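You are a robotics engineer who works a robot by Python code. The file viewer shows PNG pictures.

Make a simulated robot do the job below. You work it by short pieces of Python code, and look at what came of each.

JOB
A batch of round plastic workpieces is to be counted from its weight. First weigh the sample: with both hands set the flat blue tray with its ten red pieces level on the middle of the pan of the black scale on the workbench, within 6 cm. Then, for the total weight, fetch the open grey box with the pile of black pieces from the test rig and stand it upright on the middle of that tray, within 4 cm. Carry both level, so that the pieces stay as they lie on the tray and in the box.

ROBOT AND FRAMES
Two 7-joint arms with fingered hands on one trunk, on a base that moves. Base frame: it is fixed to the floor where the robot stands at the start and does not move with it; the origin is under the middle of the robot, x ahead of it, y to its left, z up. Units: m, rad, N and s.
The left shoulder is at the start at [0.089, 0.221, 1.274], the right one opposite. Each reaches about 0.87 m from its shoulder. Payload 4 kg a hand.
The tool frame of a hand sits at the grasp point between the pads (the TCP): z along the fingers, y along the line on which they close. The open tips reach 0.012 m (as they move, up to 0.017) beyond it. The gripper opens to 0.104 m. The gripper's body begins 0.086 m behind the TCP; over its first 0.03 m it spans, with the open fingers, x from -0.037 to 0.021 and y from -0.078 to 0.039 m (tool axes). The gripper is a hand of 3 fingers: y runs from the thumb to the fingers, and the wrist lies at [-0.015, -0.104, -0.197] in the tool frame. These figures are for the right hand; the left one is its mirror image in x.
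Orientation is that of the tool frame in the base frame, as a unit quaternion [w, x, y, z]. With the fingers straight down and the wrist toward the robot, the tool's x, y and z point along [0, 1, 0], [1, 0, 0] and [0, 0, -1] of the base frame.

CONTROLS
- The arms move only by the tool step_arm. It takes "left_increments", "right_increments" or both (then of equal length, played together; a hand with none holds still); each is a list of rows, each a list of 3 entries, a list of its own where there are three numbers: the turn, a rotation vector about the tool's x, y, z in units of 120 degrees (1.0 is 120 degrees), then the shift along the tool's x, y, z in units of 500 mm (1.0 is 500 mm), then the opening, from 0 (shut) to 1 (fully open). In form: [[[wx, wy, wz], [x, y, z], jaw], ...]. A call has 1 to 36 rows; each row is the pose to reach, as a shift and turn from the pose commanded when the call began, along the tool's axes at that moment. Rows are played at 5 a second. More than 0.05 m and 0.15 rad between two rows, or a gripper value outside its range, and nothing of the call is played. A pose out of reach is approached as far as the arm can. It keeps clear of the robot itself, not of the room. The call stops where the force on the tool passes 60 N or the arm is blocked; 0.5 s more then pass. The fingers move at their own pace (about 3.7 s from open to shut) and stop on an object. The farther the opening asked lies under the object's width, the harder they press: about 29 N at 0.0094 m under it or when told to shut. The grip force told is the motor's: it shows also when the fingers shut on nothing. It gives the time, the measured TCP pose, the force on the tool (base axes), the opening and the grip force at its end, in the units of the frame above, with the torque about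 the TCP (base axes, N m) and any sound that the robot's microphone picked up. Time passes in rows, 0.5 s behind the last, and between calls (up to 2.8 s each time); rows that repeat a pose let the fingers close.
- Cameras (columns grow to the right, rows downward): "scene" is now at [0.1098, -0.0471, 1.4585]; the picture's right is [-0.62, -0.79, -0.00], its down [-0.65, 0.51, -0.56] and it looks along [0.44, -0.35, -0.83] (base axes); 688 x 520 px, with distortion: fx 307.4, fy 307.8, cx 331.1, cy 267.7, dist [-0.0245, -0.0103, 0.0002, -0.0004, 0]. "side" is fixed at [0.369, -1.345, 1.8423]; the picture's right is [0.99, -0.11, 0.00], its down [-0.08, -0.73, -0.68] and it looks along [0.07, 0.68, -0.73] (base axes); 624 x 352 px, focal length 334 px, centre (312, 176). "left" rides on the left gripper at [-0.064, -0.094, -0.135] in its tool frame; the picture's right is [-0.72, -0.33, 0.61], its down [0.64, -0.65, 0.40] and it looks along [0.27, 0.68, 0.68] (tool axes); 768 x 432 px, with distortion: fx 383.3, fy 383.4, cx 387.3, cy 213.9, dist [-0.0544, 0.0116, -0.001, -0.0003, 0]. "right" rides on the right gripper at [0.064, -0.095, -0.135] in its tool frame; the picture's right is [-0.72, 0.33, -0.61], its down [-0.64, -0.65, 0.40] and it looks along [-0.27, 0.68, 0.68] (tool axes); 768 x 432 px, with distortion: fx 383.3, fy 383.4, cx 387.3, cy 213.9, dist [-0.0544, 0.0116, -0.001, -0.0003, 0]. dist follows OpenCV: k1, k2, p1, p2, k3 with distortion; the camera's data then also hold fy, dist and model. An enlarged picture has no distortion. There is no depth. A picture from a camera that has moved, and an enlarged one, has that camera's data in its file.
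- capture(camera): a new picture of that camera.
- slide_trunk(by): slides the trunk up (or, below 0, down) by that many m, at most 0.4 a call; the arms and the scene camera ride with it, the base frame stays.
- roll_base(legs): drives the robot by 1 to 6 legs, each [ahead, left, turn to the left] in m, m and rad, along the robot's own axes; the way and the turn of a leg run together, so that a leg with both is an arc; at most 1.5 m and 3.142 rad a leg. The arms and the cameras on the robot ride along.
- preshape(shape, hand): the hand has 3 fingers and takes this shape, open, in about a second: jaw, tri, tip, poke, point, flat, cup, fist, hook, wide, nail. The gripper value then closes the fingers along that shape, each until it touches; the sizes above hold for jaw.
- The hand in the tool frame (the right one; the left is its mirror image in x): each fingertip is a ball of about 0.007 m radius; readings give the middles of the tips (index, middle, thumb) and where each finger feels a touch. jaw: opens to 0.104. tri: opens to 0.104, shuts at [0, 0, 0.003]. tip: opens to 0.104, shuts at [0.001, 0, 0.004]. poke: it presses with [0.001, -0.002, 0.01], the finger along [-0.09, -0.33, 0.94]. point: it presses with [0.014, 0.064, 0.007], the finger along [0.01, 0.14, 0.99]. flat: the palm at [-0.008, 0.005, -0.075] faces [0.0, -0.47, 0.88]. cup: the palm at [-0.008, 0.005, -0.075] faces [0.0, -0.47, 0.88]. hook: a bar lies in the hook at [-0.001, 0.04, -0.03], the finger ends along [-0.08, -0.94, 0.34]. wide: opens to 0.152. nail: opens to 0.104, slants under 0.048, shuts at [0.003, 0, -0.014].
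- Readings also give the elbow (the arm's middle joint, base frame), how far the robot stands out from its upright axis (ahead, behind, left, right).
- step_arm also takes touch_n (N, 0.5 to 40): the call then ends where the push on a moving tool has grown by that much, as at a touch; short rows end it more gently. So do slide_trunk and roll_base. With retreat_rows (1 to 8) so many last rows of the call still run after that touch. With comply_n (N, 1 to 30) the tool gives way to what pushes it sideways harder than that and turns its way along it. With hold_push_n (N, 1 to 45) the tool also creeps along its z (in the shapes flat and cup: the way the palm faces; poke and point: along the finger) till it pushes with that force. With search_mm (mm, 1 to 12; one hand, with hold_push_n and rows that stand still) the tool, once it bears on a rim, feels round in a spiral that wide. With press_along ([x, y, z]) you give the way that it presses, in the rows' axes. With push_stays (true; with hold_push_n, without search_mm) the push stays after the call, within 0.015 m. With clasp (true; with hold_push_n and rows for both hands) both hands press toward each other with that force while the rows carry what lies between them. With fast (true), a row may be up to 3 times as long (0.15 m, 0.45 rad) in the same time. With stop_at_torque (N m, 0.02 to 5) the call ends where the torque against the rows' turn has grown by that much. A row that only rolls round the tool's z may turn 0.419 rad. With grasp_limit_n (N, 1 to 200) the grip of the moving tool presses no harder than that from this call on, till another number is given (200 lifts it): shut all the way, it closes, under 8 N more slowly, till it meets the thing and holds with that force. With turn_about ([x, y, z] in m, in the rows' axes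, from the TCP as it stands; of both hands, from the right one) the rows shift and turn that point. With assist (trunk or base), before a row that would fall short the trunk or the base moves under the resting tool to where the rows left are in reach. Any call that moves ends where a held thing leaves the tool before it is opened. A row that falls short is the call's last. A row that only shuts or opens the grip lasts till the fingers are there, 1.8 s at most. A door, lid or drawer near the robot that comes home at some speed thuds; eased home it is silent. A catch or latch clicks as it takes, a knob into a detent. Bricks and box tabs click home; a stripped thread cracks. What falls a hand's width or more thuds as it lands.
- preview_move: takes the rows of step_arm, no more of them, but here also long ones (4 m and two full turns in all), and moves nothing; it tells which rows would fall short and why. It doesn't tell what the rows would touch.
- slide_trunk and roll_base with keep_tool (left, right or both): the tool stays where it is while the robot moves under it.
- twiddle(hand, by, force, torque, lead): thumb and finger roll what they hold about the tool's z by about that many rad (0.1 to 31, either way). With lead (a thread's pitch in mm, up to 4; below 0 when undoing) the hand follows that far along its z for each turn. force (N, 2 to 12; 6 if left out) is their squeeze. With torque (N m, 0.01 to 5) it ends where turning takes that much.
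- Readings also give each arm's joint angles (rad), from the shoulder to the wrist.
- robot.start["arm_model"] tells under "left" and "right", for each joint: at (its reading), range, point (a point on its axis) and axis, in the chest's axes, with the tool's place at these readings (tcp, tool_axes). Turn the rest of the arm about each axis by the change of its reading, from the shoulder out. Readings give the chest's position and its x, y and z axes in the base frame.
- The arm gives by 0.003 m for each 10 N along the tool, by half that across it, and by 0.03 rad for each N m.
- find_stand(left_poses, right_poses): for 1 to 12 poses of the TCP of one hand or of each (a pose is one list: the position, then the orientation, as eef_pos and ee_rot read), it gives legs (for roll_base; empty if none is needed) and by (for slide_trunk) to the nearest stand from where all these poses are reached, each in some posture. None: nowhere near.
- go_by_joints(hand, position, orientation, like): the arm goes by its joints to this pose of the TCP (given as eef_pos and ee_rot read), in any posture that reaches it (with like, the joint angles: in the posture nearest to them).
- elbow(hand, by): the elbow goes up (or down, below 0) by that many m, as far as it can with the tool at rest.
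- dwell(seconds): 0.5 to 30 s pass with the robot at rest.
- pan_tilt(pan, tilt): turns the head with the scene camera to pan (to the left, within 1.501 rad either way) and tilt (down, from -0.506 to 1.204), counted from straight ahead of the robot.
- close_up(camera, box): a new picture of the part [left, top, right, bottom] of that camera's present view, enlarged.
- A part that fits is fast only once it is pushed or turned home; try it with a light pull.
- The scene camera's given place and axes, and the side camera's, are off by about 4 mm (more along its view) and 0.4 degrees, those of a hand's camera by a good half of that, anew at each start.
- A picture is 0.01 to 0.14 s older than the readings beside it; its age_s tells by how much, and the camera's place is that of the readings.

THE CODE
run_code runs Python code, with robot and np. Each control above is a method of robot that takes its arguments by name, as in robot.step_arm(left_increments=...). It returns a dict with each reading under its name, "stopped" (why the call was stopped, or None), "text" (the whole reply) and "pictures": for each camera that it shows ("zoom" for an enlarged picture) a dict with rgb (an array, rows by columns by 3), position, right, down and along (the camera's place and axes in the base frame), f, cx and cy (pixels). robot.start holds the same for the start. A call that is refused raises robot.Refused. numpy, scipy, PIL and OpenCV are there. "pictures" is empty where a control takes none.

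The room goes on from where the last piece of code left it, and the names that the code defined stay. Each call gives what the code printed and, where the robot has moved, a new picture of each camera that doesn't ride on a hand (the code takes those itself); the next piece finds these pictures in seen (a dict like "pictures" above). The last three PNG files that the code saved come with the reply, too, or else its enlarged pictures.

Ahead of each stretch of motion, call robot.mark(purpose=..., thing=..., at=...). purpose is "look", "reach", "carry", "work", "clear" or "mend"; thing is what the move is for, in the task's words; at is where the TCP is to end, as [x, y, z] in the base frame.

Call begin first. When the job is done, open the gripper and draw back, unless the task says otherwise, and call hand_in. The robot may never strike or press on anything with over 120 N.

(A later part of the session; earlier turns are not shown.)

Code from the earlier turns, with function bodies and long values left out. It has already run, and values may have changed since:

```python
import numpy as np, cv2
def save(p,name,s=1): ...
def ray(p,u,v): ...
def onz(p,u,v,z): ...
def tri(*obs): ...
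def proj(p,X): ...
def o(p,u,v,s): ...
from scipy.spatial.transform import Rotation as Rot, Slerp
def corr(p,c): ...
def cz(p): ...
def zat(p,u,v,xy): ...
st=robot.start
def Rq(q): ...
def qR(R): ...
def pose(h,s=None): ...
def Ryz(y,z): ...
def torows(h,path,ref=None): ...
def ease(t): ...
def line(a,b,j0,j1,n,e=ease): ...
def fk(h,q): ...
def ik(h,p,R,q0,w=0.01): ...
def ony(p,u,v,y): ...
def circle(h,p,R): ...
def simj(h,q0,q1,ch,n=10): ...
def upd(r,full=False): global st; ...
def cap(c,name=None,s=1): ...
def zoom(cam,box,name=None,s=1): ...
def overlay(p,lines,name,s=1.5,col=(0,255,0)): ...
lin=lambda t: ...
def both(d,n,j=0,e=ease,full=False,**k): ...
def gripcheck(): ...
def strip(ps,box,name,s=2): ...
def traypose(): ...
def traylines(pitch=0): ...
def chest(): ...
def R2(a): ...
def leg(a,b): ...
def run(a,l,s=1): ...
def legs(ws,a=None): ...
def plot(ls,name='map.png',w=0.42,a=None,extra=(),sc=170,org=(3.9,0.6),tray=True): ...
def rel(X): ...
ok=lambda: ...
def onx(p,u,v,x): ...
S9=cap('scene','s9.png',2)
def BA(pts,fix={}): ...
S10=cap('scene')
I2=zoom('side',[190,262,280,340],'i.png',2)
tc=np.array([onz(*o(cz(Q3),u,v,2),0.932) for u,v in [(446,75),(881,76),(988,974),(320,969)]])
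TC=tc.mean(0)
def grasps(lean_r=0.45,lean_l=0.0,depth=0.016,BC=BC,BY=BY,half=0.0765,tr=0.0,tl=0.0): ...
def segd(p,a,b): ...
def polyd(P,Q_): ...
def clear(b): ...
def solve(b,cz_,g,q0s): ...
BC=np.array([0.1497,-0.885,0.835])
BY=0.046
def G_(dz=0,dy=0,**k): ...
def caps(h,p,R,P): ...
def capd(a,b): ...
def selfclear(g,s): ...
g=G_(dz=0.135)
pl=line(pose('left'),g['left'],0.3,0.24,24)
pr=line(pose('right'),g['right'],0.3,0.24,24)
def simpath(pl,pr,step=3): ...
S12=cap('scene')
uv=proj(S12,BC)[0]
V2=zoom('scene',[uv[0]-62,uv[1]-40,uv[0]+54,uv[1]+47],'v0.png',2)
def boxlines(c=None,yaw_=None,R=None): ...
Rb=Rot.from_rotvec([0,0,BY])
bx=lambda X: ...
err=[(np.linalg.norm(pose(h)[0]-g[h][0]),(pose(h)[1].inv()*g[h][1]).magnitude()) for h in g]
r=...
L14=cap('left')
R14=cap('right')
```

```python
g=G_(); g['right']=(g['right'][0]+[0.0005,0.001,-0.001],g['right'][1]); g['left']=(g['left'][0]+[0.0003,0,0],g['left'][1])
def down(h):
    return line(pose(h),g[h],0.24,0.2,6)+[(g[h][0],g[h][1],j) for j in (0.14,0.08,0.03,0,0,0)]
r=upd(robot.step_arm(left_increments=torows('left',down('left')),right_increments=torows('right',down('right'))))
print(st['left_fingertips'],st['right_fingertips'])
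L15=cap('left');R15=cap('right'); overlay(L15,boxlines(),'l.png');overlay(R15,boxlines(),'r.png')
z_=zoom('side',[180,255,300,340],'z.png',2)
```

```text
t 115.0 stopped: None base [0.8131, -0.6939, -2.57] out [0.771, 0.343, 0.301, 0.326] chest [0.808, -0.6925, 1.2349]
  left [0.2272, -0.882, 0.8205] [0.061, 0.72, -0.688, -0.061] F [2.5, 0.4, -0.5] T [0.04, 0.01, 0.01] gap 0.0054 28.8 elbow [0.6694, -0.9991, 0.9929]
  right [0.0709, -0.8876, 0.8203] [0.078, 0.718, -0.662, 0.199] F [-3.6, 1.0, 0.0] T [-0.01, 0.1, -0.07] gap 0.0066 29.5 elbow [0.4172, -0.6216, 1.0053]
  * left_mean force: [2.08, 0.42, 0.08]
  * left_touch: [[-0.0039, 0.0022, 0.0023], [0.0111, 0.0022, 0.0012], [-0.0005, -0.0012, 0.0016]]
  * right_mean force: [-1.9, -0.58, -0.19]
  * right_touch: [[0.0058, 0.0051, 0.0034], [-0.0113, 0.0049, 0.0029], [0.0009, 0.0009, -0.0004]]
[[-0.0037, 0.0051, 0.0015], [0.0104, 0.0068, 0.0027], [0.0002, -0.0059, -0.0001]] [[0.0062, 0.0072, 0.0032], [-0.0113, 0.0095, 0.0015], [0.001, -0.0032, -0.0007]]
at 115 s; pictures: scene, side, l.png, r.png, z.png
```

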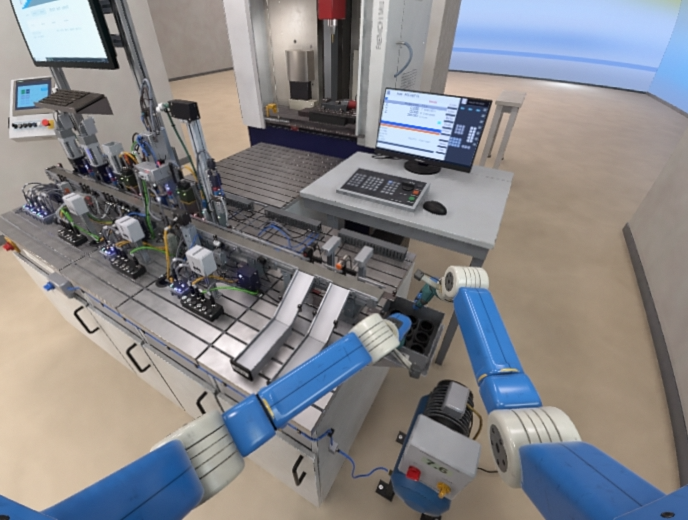

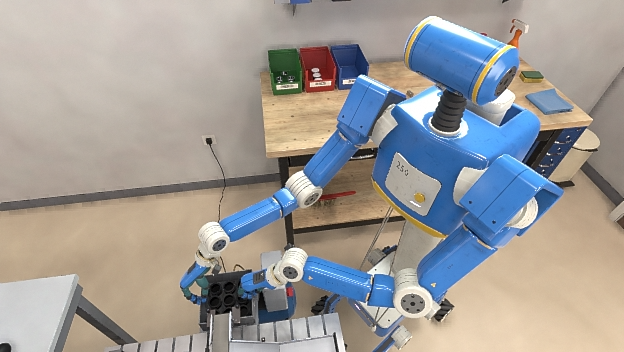

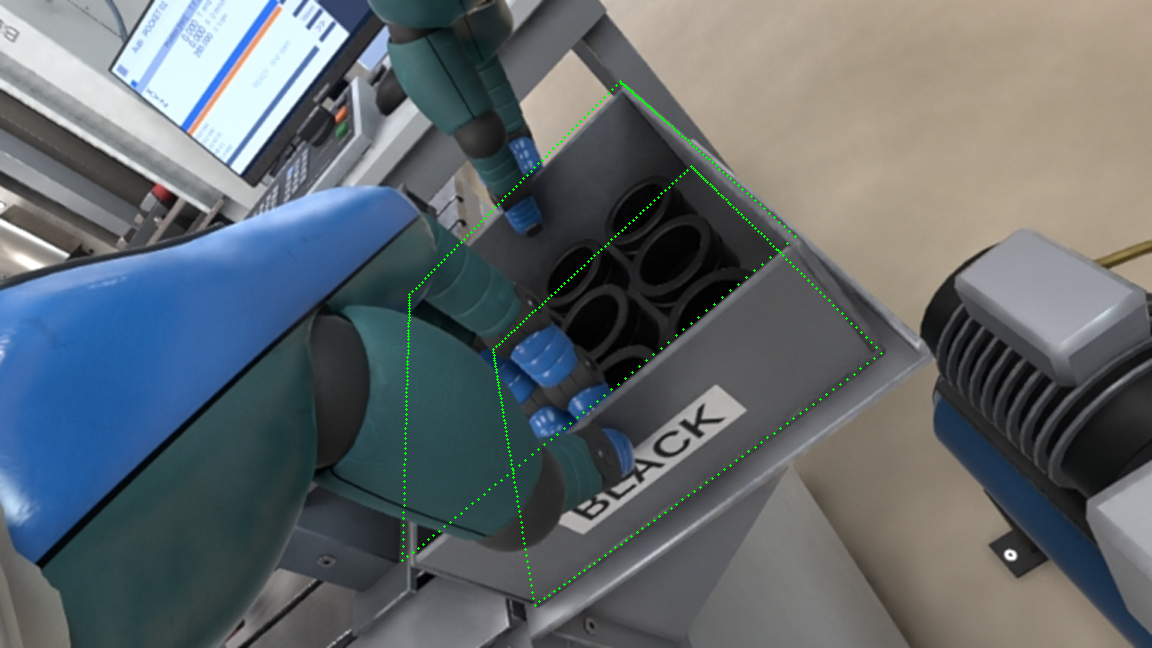

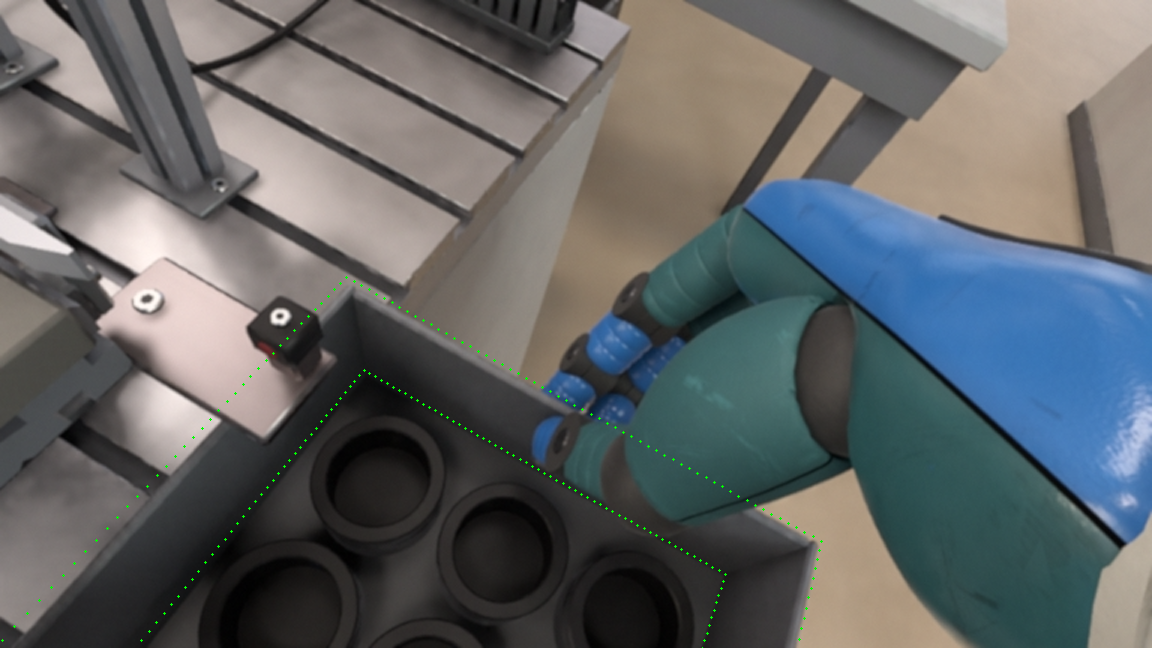

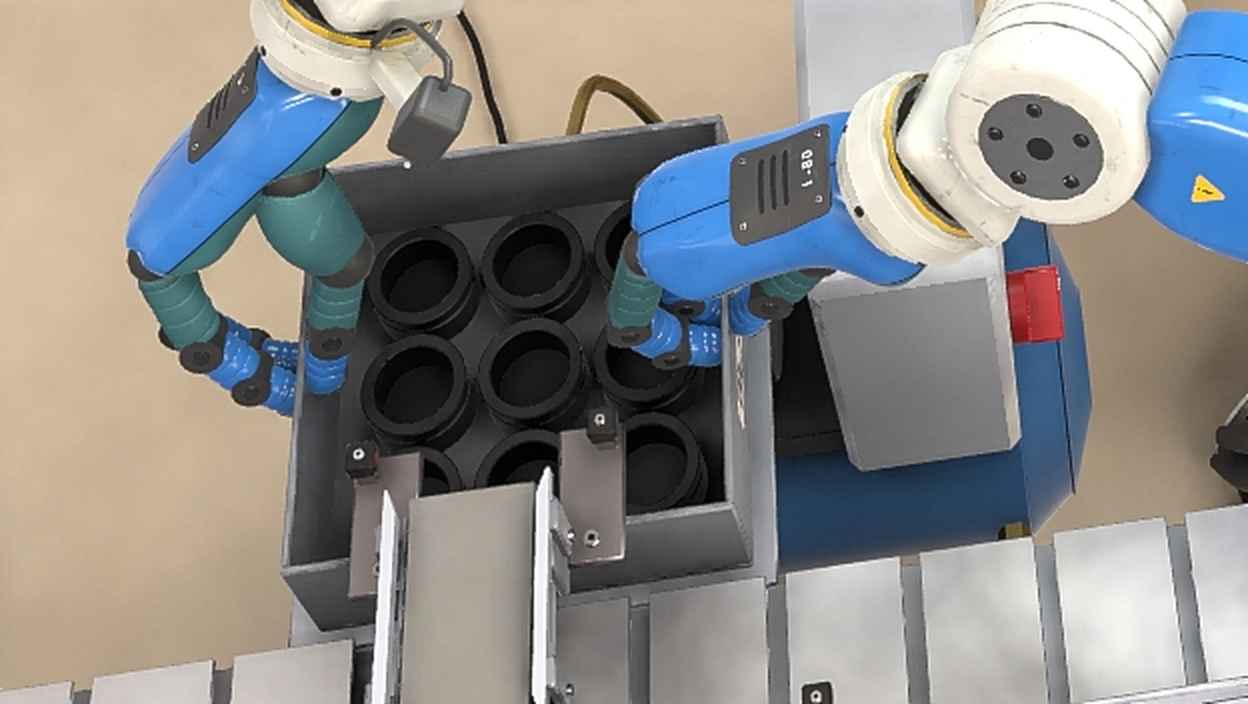

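```python
CMD=dict(g); GB={h:pose(h) for h in g}
robot.mark(purpose='carry',thing='open grey box',at=(g['left'][0]+[0,0.07,0.016]).tolist())
r=both([0,0,0.016],6)
L16=cap('left');R16=cap('right'); bl=boxlines(BC+[0,0,0.016]); overlay(L16,bl,'l.png');overlay(R16,bl,'r.png')
z_=zoom('side',[180,255,300,340]); overlay(z_,bl,'z.png',2)
```

```text
t 116.7 stopped: None base [0.8132, -0.6939, -2.57] out [0.771, 0.343, 0.301, 0.328] chest [0.8075, -0.6925, 1.2349]
  left [0.2273, -0.8813, 0.8359] [0.061, 0.72, -0.688, -0.061] F [3.8, 0.2, -1.8] T [0.0, 0.0, 0.0] gap 0.0054 29.2 elbow [0.6686, -1.005, 0.996]
  right [0.0711, -0.8886, 0.8347] [0.077, 0.718, -0.663, 0.2] F [-2.1, -1.2, -2.3] T [-0.02, 0.08, -0.07] gap 0.0063 29.4 elbow [0.4142, -0.6179, 1.0051]
  * left_touch: [[-0.0042, 0.0014, 0.0015], [0.0113, 0.0013, 0.0008], [-0.0008, -0.002, 0.0023]]
  * right_touch: [[0.0069, 0.0041, 0.0032], [-0.0113, 0.0045, 0.0032], [0.0004, 0.0015, -0.0003]]
at 117 s; pictures: scene, side, l.png, r.png, z.png
```

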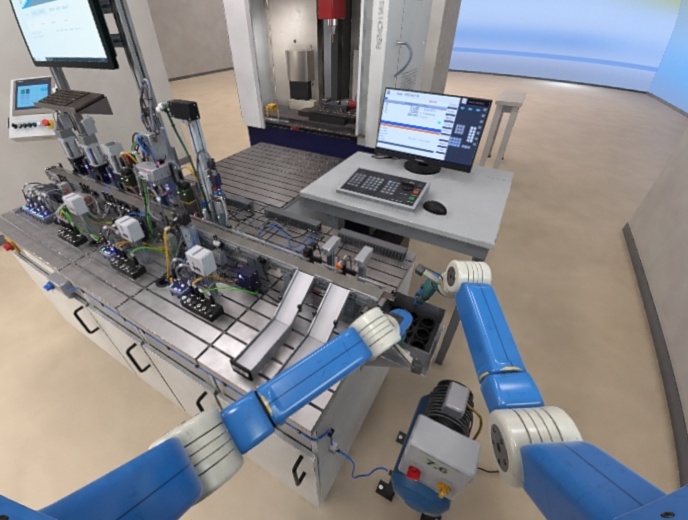

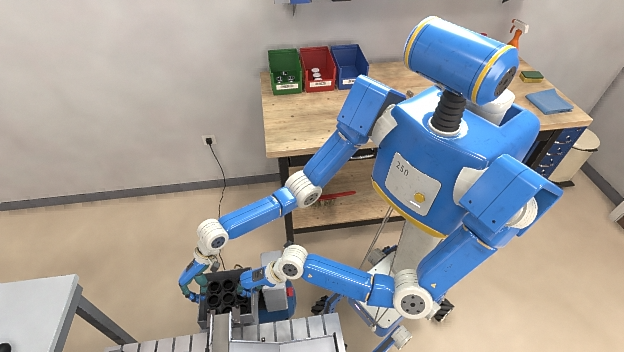

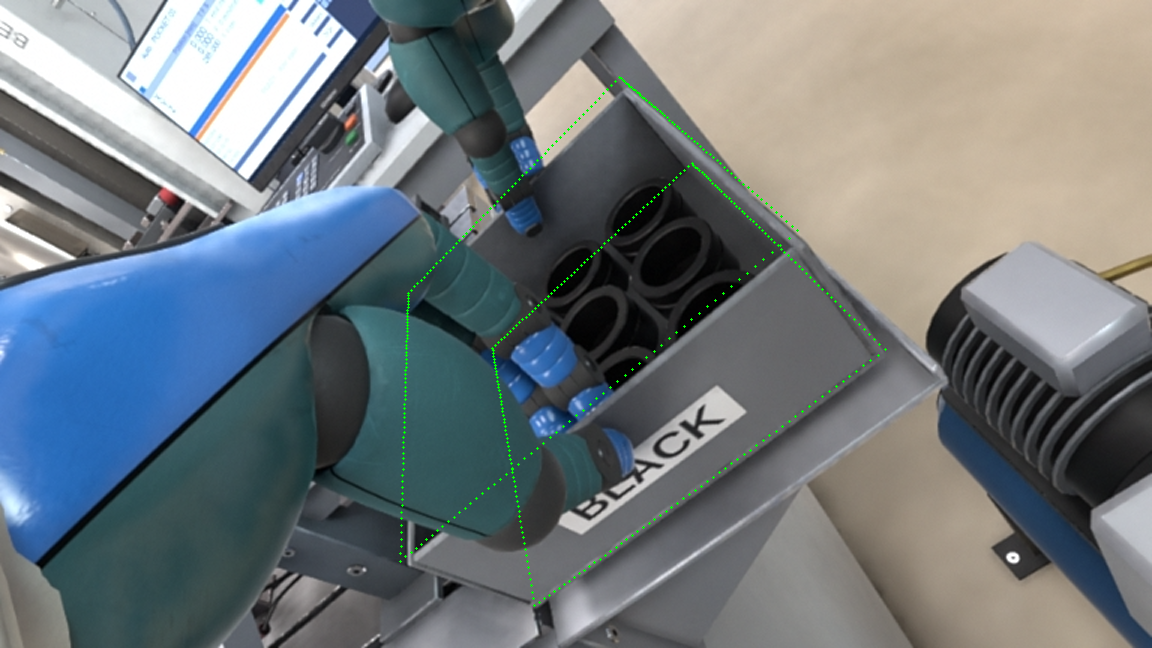

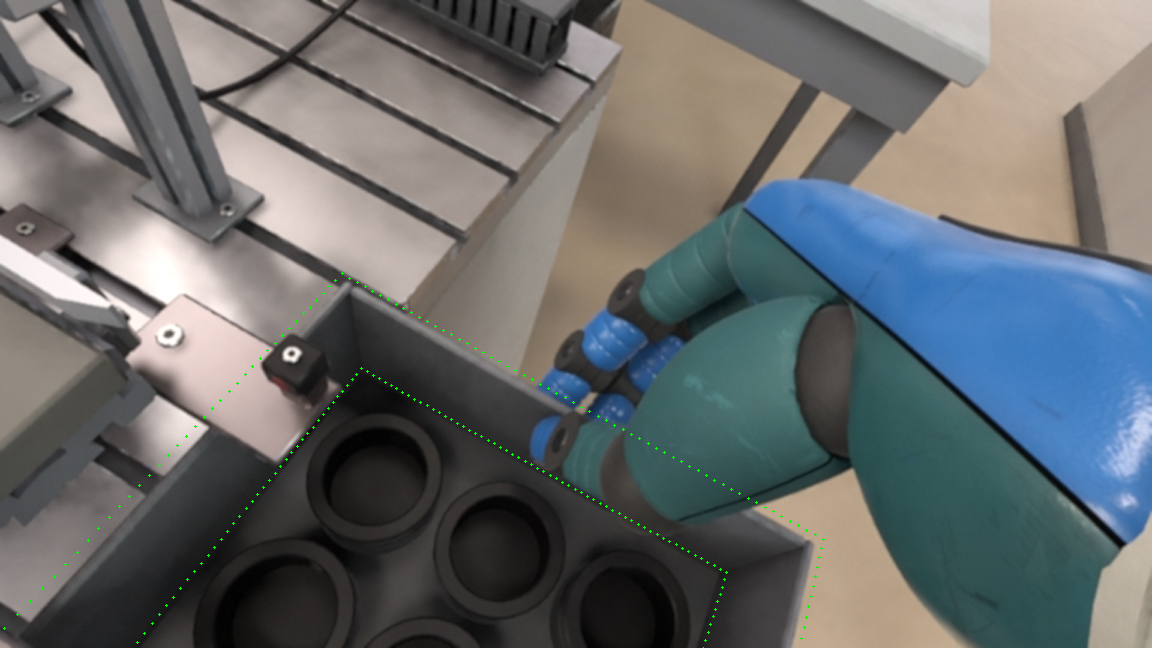

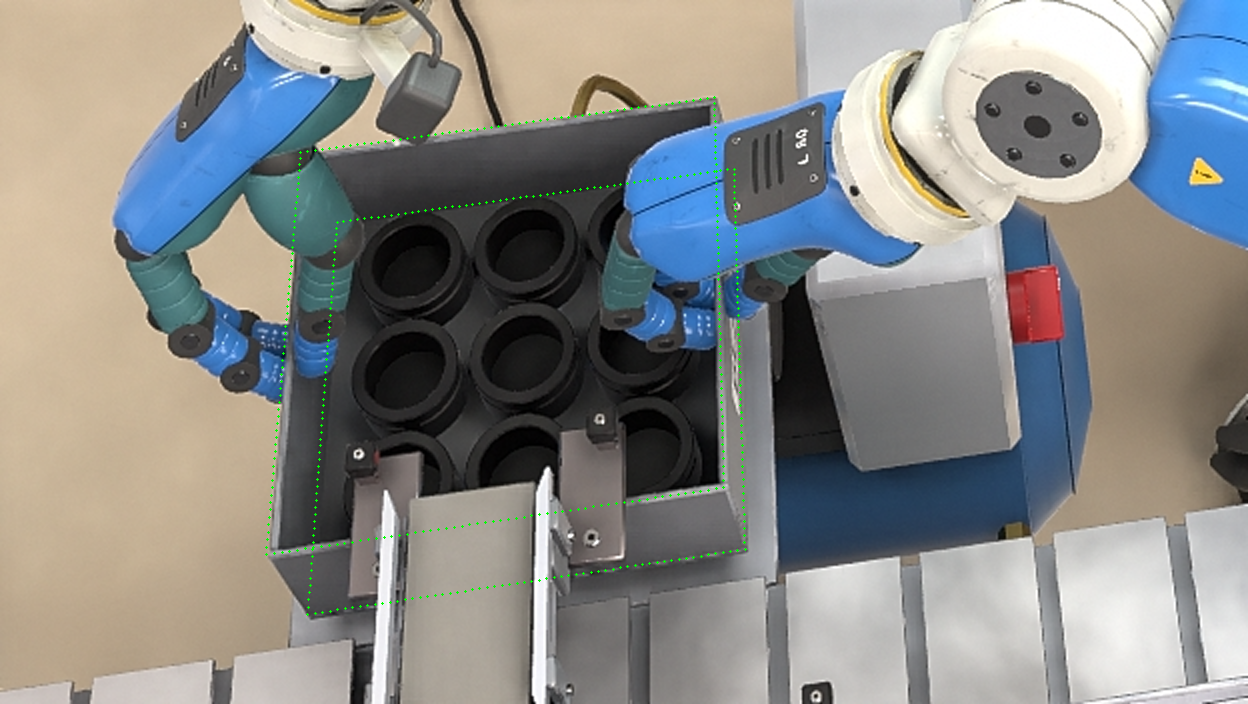

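```python
r=both(Rb.apply([0,0.065,0.002]),12,touch_n=7)
z_=zoom('side',[180,235,300,330]); overlay(z_,boxlines(BC+Rb.apply([0,0.065,0.017])),'z.png',2)
R17=cap('right','r.png',1.5)
def boxpose():
    pl_,pr_=pose('left')[0],pose('right')[0]; d=pl_-pr_; d0=GB['left'][0]-GB['right'][0]
    dy=np.arctan2(d[1],d[0])-np.arctan2(d0[1],d0[0])
    return (pl_+pr_)/2+Rot.from_rotvec([0,0,dy]).apply(BC-(GB['left'][0]+GB['right'][0])/2),BY+dy
b=np.array(st['robot x, y, heading']); c_,y_=boxpose(); brel=rel(c_); print(c_,y_,brel)
HF=b[2]+((1.608-np.pi)-y_); BF=np.r_[TC[:2]-R2(HF)@brel[:2],HF]; print(BF,clear(BF))
ls=legs([(1.12,-0.86,-2.85),(BF[0]+0.005,BF[1]-0.17,HF)]); print(ls)
a=b.copy()
for l in ls:
    for s in np.linspace(0,1,7):
        w=run(a,l,s); print(min(clear(w)),w[:2]+R2(w[2])@brel[:2])
    a=run(a,l)
```

```text
t 120.2 stopped: None base [0.8132, -0.6939, -2.57] out [0.738, 0.344, 0.301, 0.383] chest [0.8082, -0.6916, 1.2358]
  left [0.2242, -0.8159, 0.8376] [0.061, 0.72, -0.688, -0.061] F [3.3, 0.3, -0.9] T [0.0, -0.06, 0.0] gap 0.0054 29.0 elbow [0.6381, -0.9926, 1.0224]
  right [0.0681, -0.8229, 0.8373] [0.077, 0.718, -0.663, 0.2] F [-3.7, -0.1, -2.4] T [0.01, 0.06, -0.09] gap 0.0061 28.8 elbow [0.4241, -0.5792, 0.991]
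  * left_touch: [[-0.005, 0.0024, 0.0017], [0.0114, 0.0013, 0.0008], [0.0002, -0.001, 0.0016]]
  * right_touch: [[0.0069, 0.0046, 0.0045], [-0.0108, 0.0039, 0.0028], [0.0017, 0.0007, 0.0]]
[ 0.1468 -0.8196  0.852 ] 0.05499981143166442 [ 0.6285 -0.2548  0.852 ]
[ 1.4256 -0.7226 -4.1586] [np.float64(0.699), np.float64(0.664), np.float64(0.123)]
[[-0.20986893479953928, 0.28012285653132507, -0.28000000000000025], [-0.32466856741545436, -0.08574919561888901, -1.3085924650214573]]
0.06 [ 0.1468 -0.8196]
0.116 [ 0.1958 -0.81  ]
0.148 [ 0.2453 -0.8027]
0.181 [ 0.295  -0.7977]
0.215 [ 0.3449 -0.795 ]
0.25 [ 0.3949 -0.7946]
0.286 [ 0.4448 -0.7966]
0.286 [ 0.4448 -0.7966]
0.331 [ 0.525  -0.6282]
0.313 [ 0.6398 -0.4811]
0.266 [ 0.7837 -0.3624]
0.246 [ 0.9498 -0.2776]
0.256 [ 1.1304 -0.2307]
0.294 [ 1.3168 -0.224 ]
at 120 s; pictures: scene, side, z.png, r.png
```

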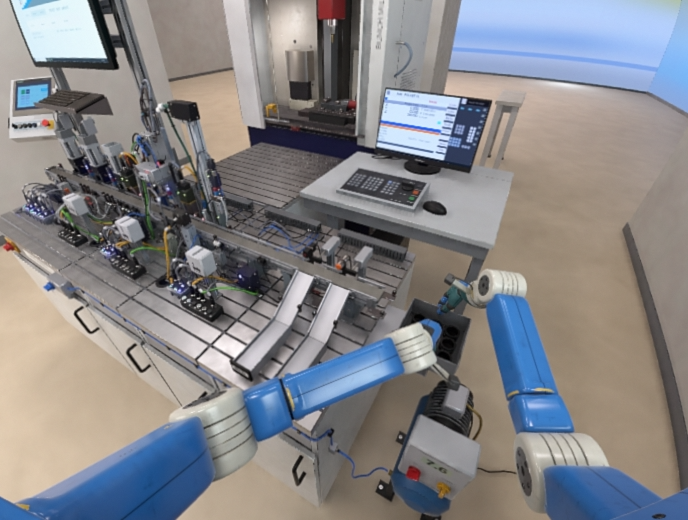

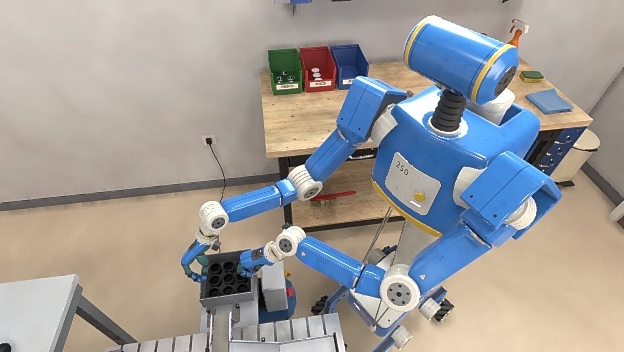

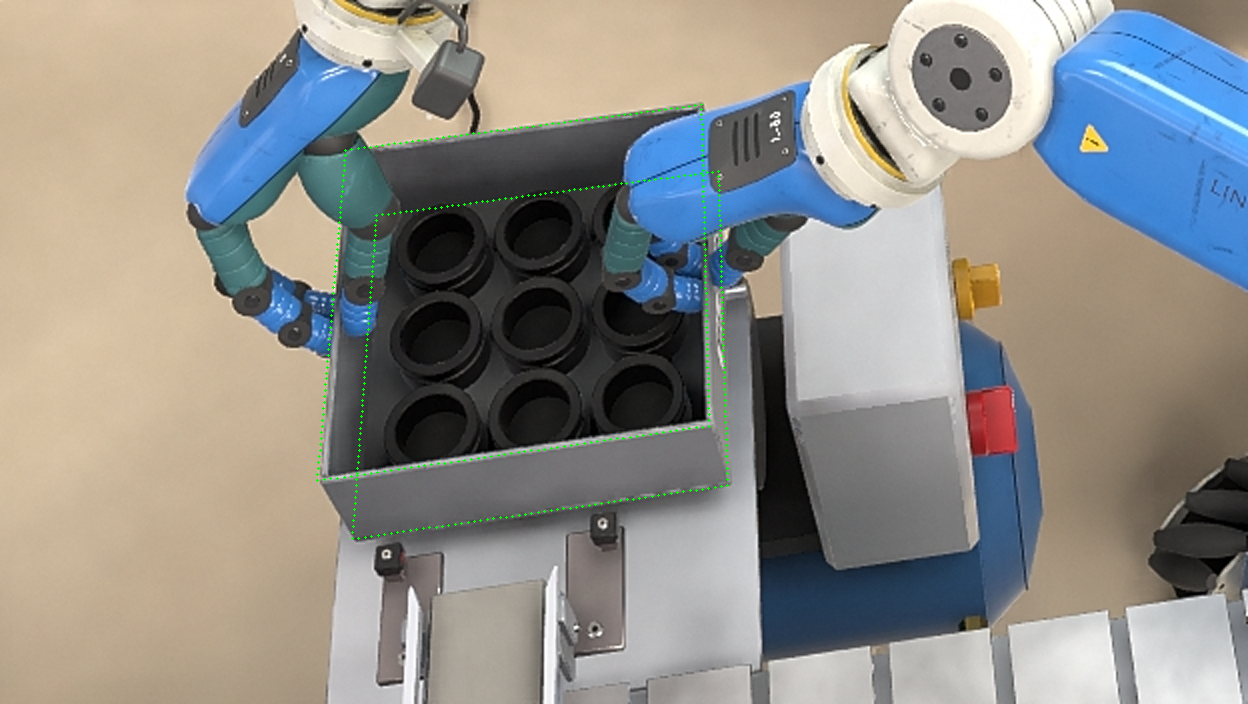

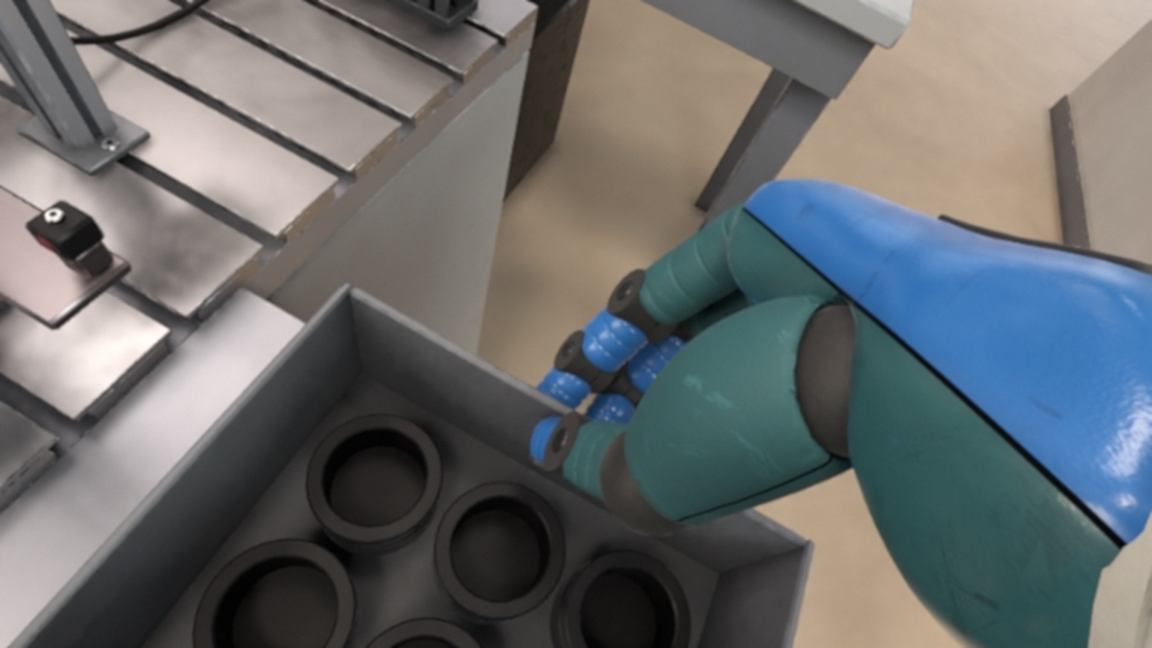

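```python
sf=tri(o(cz(S9),860,225,2),(cz(S10),489,172)); print('shelf front',sf)
assert sf[0][1]>0.1
HF=-4.153; BF=np.r_[TC[:2]-R2(HF)@brel[:2],HF]
robot.mark(purpose='carry',thing='open grey box',at=[float(TC[0]+0.003),float(TC[1]-0.078),0.967])
r=upd(robot.slide_trunk(by=0.2))
if not r['stopped'] and ok():
    ls=legs([(1.12,-0.86,-2.85),(BF[0]+0.005,BF[1]-0.13,HF),tuple(BF)])
    r=upd(robot.roll_base(legs=ls))
c_,y_=boxpose(); print('box',c_,y_,'tray',TC)
S13=cap('scene'); uv=proj(S13,TC)[0]
V3=zoom('scene',[uv[0]-125,uv[1]-95,uv[0]+115,uv[1]+85]); 
tl=[(tc[i],tc[(i+1)%4]) for i in range(4)]
overlay(V3,boxlines(c_,y_)+tl,'v.png',2)
L18=cap('left');R18=cap('right');overlay(L18,boxlines(c_,y_)+tl,'l.png');overlay(R18,boxlines(c_,y_)+tl,'r.png')
```

```text
shelf front (array([1.6541, 0.1825, 1.3375]), [0.0003, 0.0003])
t 123.3 stopped: None base [0.8132, -0.6939, -2.57] out [0.739, 0.344, 0.301, 0.383] chest [0.8057, -0.692, 1.4364]
  left [0.2226, -0.8151, 1.0372] [0.06, 0.72, -0.688, -0.06] F [3.0, 0.4, -1.3] T [0.02, -0.03, 0.03] gap 0.0054 28.6 elbow [0.6375, -0.9964, 1.2248]
  right [0.0667, -0.8226, 1.0345] [0.077, 0.718, -0.662, 0.199] F [-2.2, -0.3, -2.4] T [-0.03, 0.04, -0.07] gap 0.0061 29.0 elbow [0.4224, -0.5833, 1.1883]
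  * left_touch: [[-0.0046, 0.0025, 0.0022], [0.0109, 0.0021, 0.0014], [0.0004, -0.0012, 0.002]]
  * right_touch: [[0.0064, 0.0037, 0.0045], [-0.0108, 0.0038, 0.0029], [0.0004, 0.001, 0.0]]
t 130.3 stopped: None base [1.4308, -0.7209, 2.131] out [0.739, 0.334, 0.299, 0.386] chest [1.4332, -0.7131, 1.4356]
  left [1.3175, -0.1298, 1.0385] [-0.002, -0.016, 0.996, 0.086] F [0.6, -2.0, -1.8] T [-0.05, 0.02, 0.0] gap 0.0051 28.7 elbow [1.1302, -0.5449, 1.2213]
  right [1.3111, 0.0259, 1.0356] [-0.197, -0.033, 0.976, -0.087] F [-0.5, 3.1, -1.8] T [0.03, -0.01, -0.05] gap 0.0063 28.7 elbow [1.5464, -0.3316, 1.1936]
  * left_touch: [[-0.0055, 0.002, 0.0013], [0.0104, 0.002, 0.0012], [-0.0002, -0.0011, 0.0022]]
  * right_touch: [[0.0071, 0.0035, 0.0043], [-0.0109, 0.0041, 0.0028], [0.0003, 0.0003, 0.0002]]
  * cut short: leg 2
box [ 1.3141 -0.0526  1.0516] -1.5195279807769166 tray [ 1.3118 -0.054   0.932 ]
at 130 s; pictures: scene, side, v.png, l.png, r.png
```

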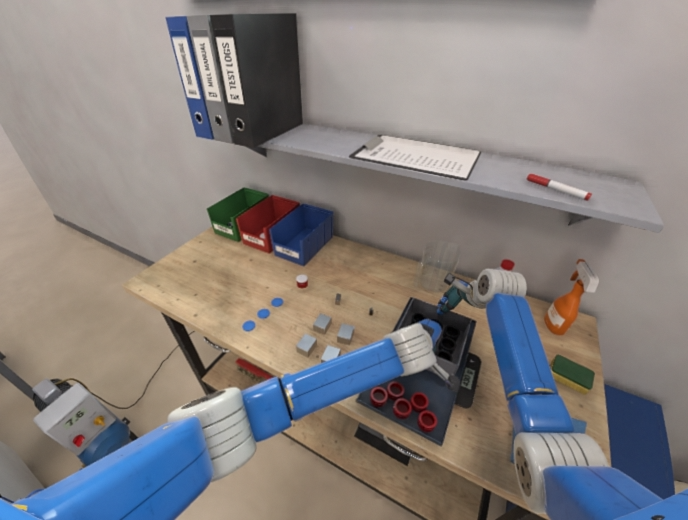

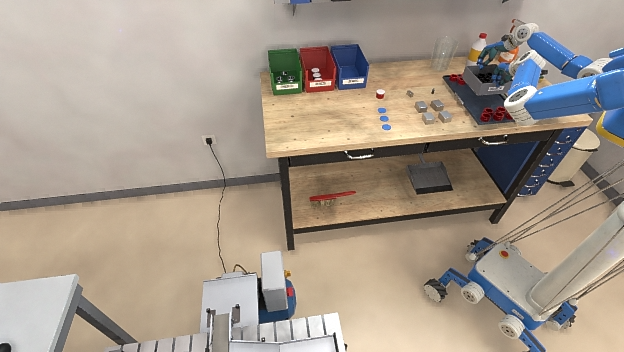

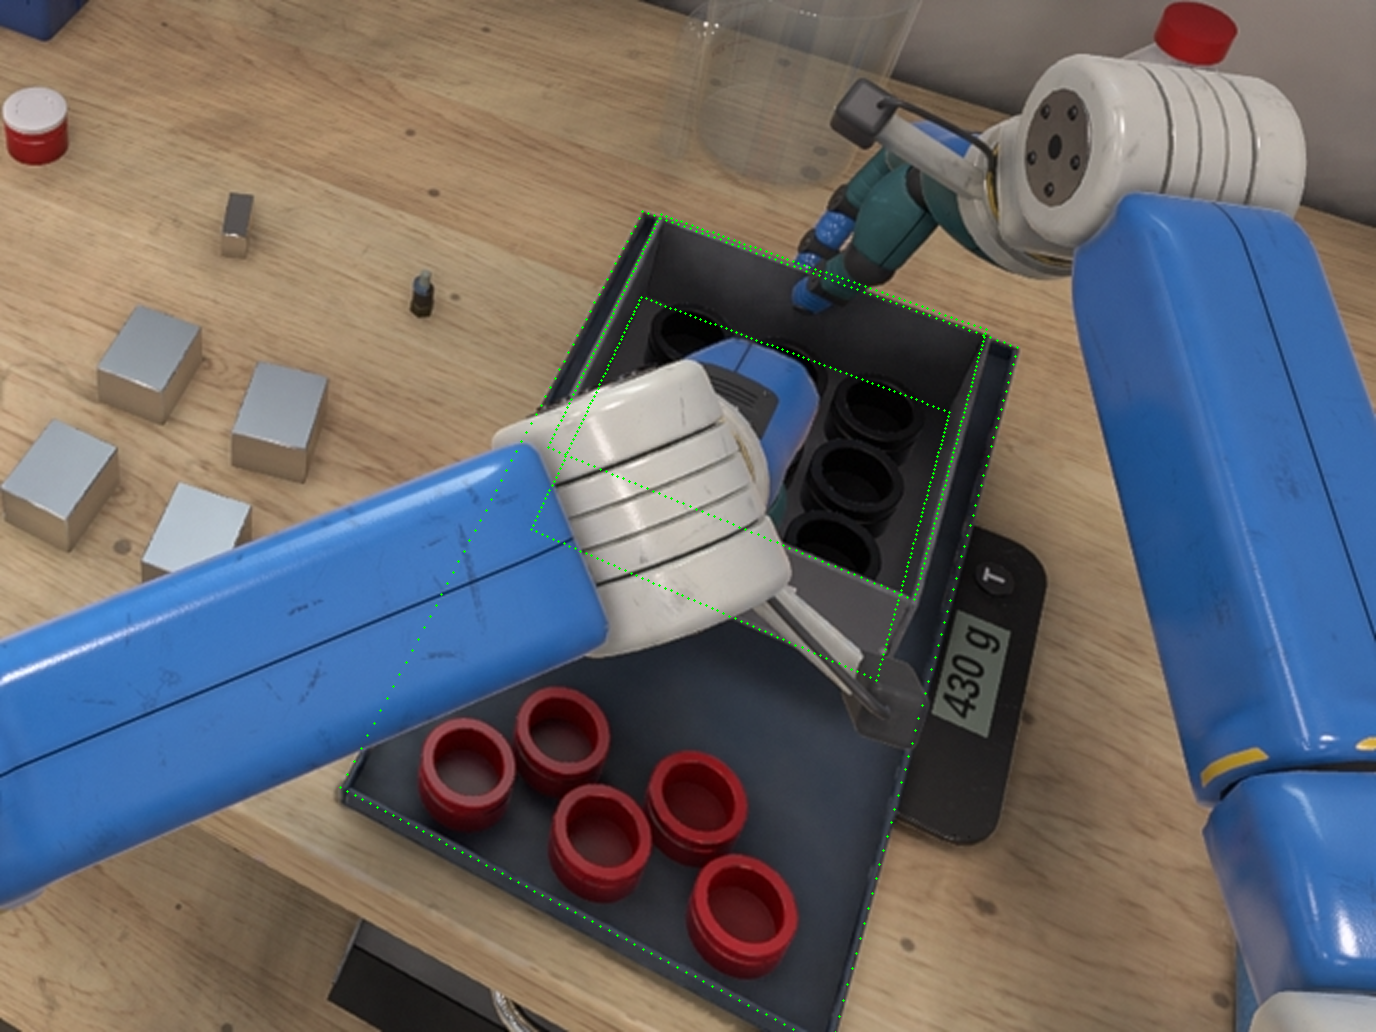

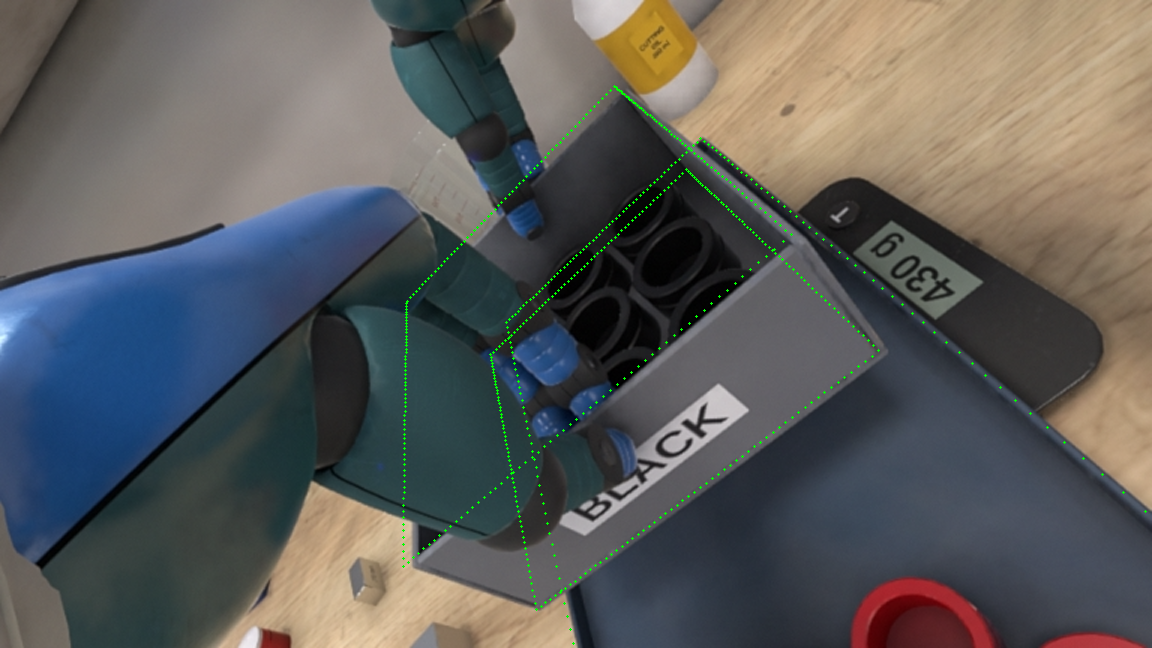

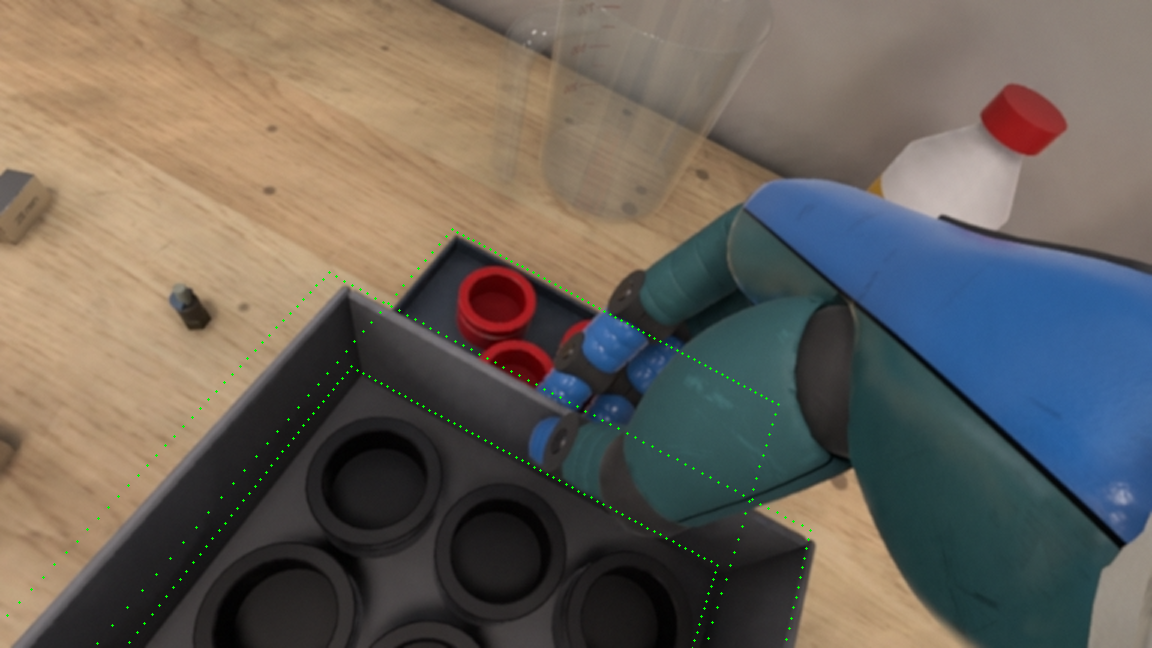

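```python
r=upd(robot.slide_trunk(by=-0.075,touch_n=2.5))
c_,y_=boxpose(); print('box',c_,y_)
L19=cap('left','l.png',1.5);R19=cap('right','r.png',1.5)
G3=zoom('side',[420,50,560,130],'g.png',2)
```

```text
t 134.0 stopped: the force on the tool changed by as much as was asked; the commanded pose is now the measured one base [1.4304, -0.7212, 2.131] out [0.738, 0.334, 0.299, 0.384] chest [1.4318, -0.7163, 1.3882]
  left [1.3152, -0.1321, 0.9916] [0.0, -0.016, 0.996, 0.087] F [1.2, -1.1, -2.5] T [0.0, -0.01, -0.01] gap 0.0051 28.9 elbow [1.1324, -0.5422, 1.172]
  right [1.3118, 0.023, 0.9892] [-0.196, -0.033, 0.976, -0.086] F [-0.4, 0.9, -1.3] T [0.06, 0.02, -0.04] gap 0.006 29.0 elbow [1.5459, -0.3299, 1.1413]
  * left_touch: [[-0.0048, 0.0017, 0.0008], [0.0098, 0.0025, 0.0006], [-0.0011, -0.0007, 0.0022]]
  * right_touch: [[0.0056, 0.0022, 0.0029], [-0.011, 0.0025, 0.0037], [0.0007, -0.0004, -0.0007]]
box [ 1.3133 -0.0552  1.005 ] -1.5386917119389798
at 134 s; pictures: scene, side, l.png, r.png, g.png
```

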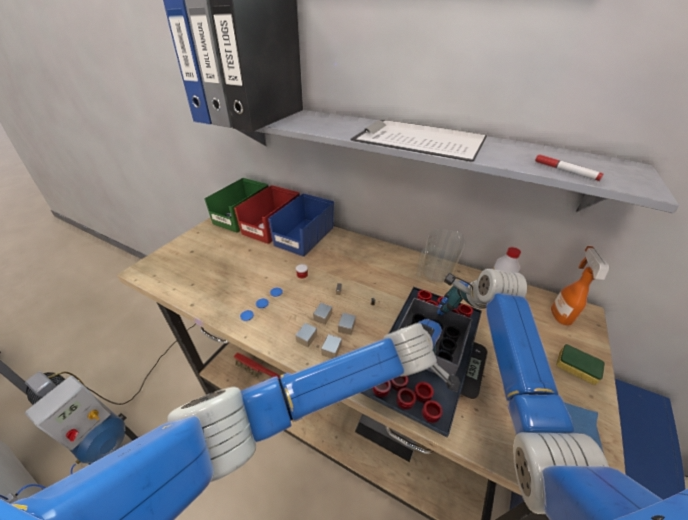

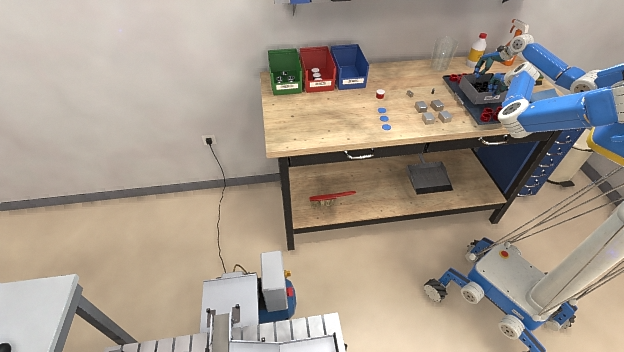

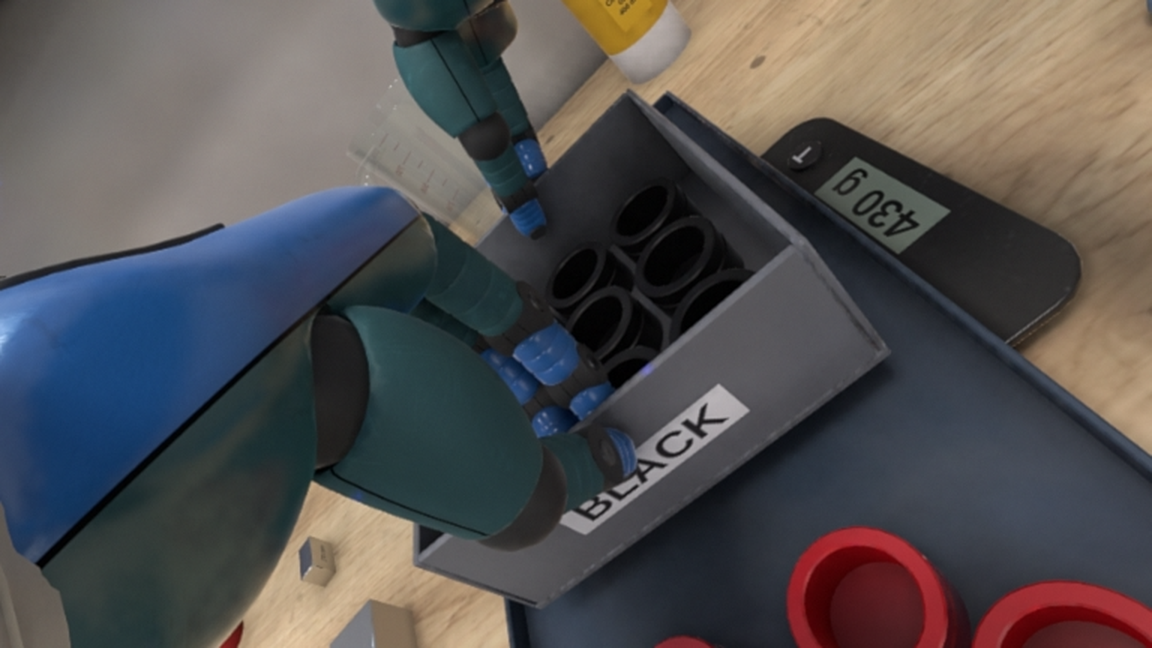

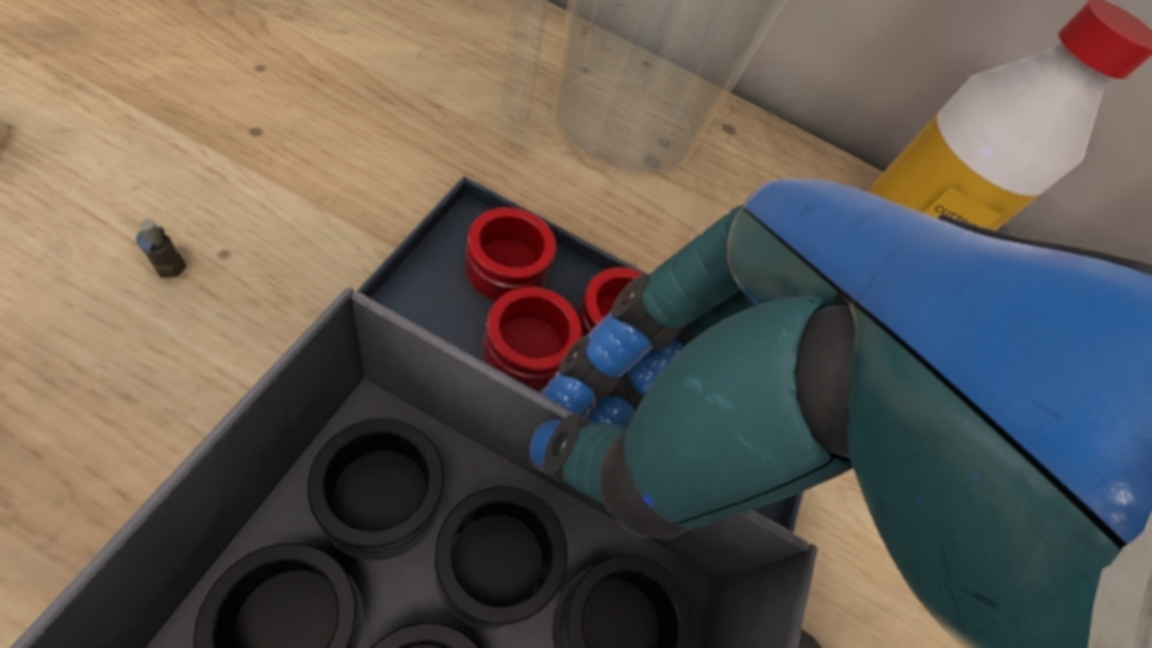

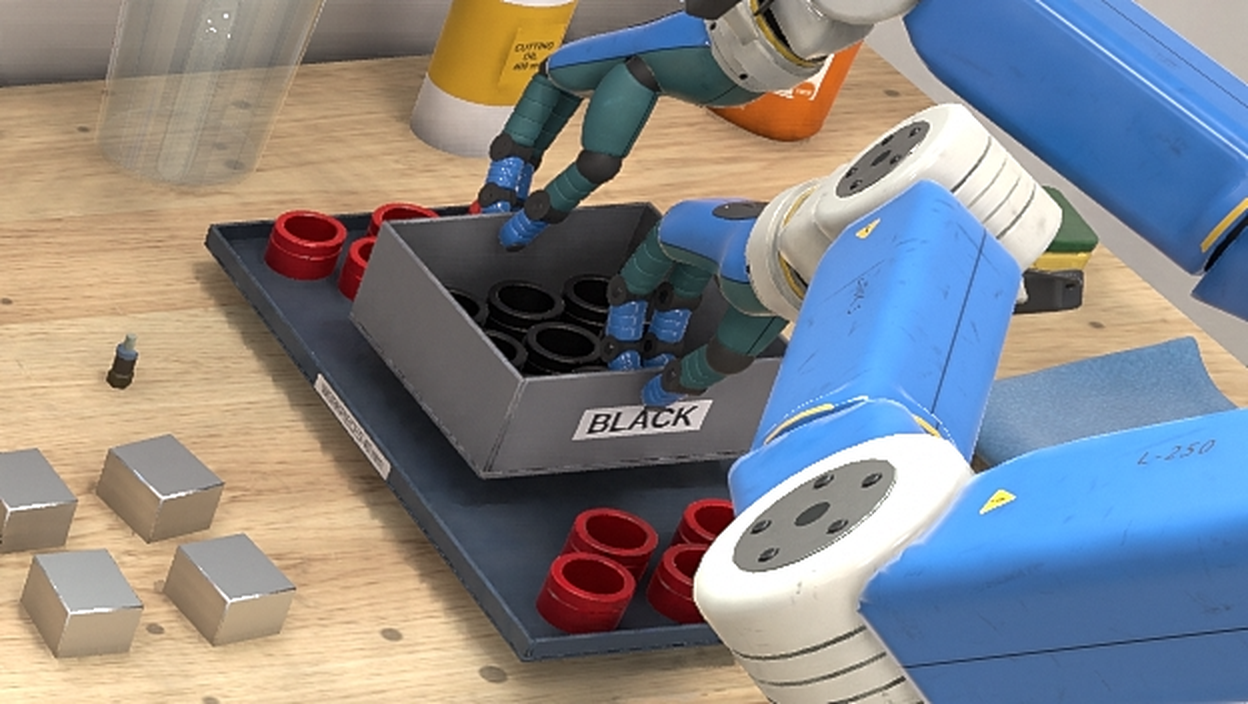

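```python
r=upd(robot.slide_trunk(by=-0.0265,touch_n=3.2))
c_,y_=boxpose(); print('box',c_,y_)
L19=cap('left','l.png',1.5);R19=cap('right','r.png',1.5)
G3=zoom('side',[420,50,560,130],'g.png',2)
```

```text
t 136.1 stopped: the force on the tool changed by as much as was asked; the commanded pose is now the measured one base [1.4305, -0.7213, 2.131] out [0.739, 0.334, 0.299, 0.384] chest [1.4325, -0.7154, 1.3671]
  left [1.3151, -0.1307, 0.9715] [-0.001, -0.015, 0.996, 0.087] F [1.4, -1.1, -0.1] T [0.01, 0.0, 0.0] gap 0.0051 29.4 elbow [1.1325, -0.5436, 1.1552]
  right [1.3108, 0.0251, 0.9707] [-0.196, -0.032, 0.976, -0.086] F [-0.1, 0.5, -1.5] T [0.08, 0.01, -0.06] gap 0.0058 29.1 elbow [1.546, -0.3337, 1.1256]
  * left_touch: [[-0.0047, 0.0016, 0.0007], [0.0111, 0.0025, 0.0011], [-0.0013, -0.0011, 0.0023]]
  * right_touch: [[0.0058, 0.0035, 0.0028], [-0.0112, 0.0031, 0.0031], [-0.0002, -0.0009, 0.0]]
box [ 1.3127 -0.0534  0.9857] -1.533017060701554
at 136 s; pictures: scene, side, l.png, r.png, g.png
```

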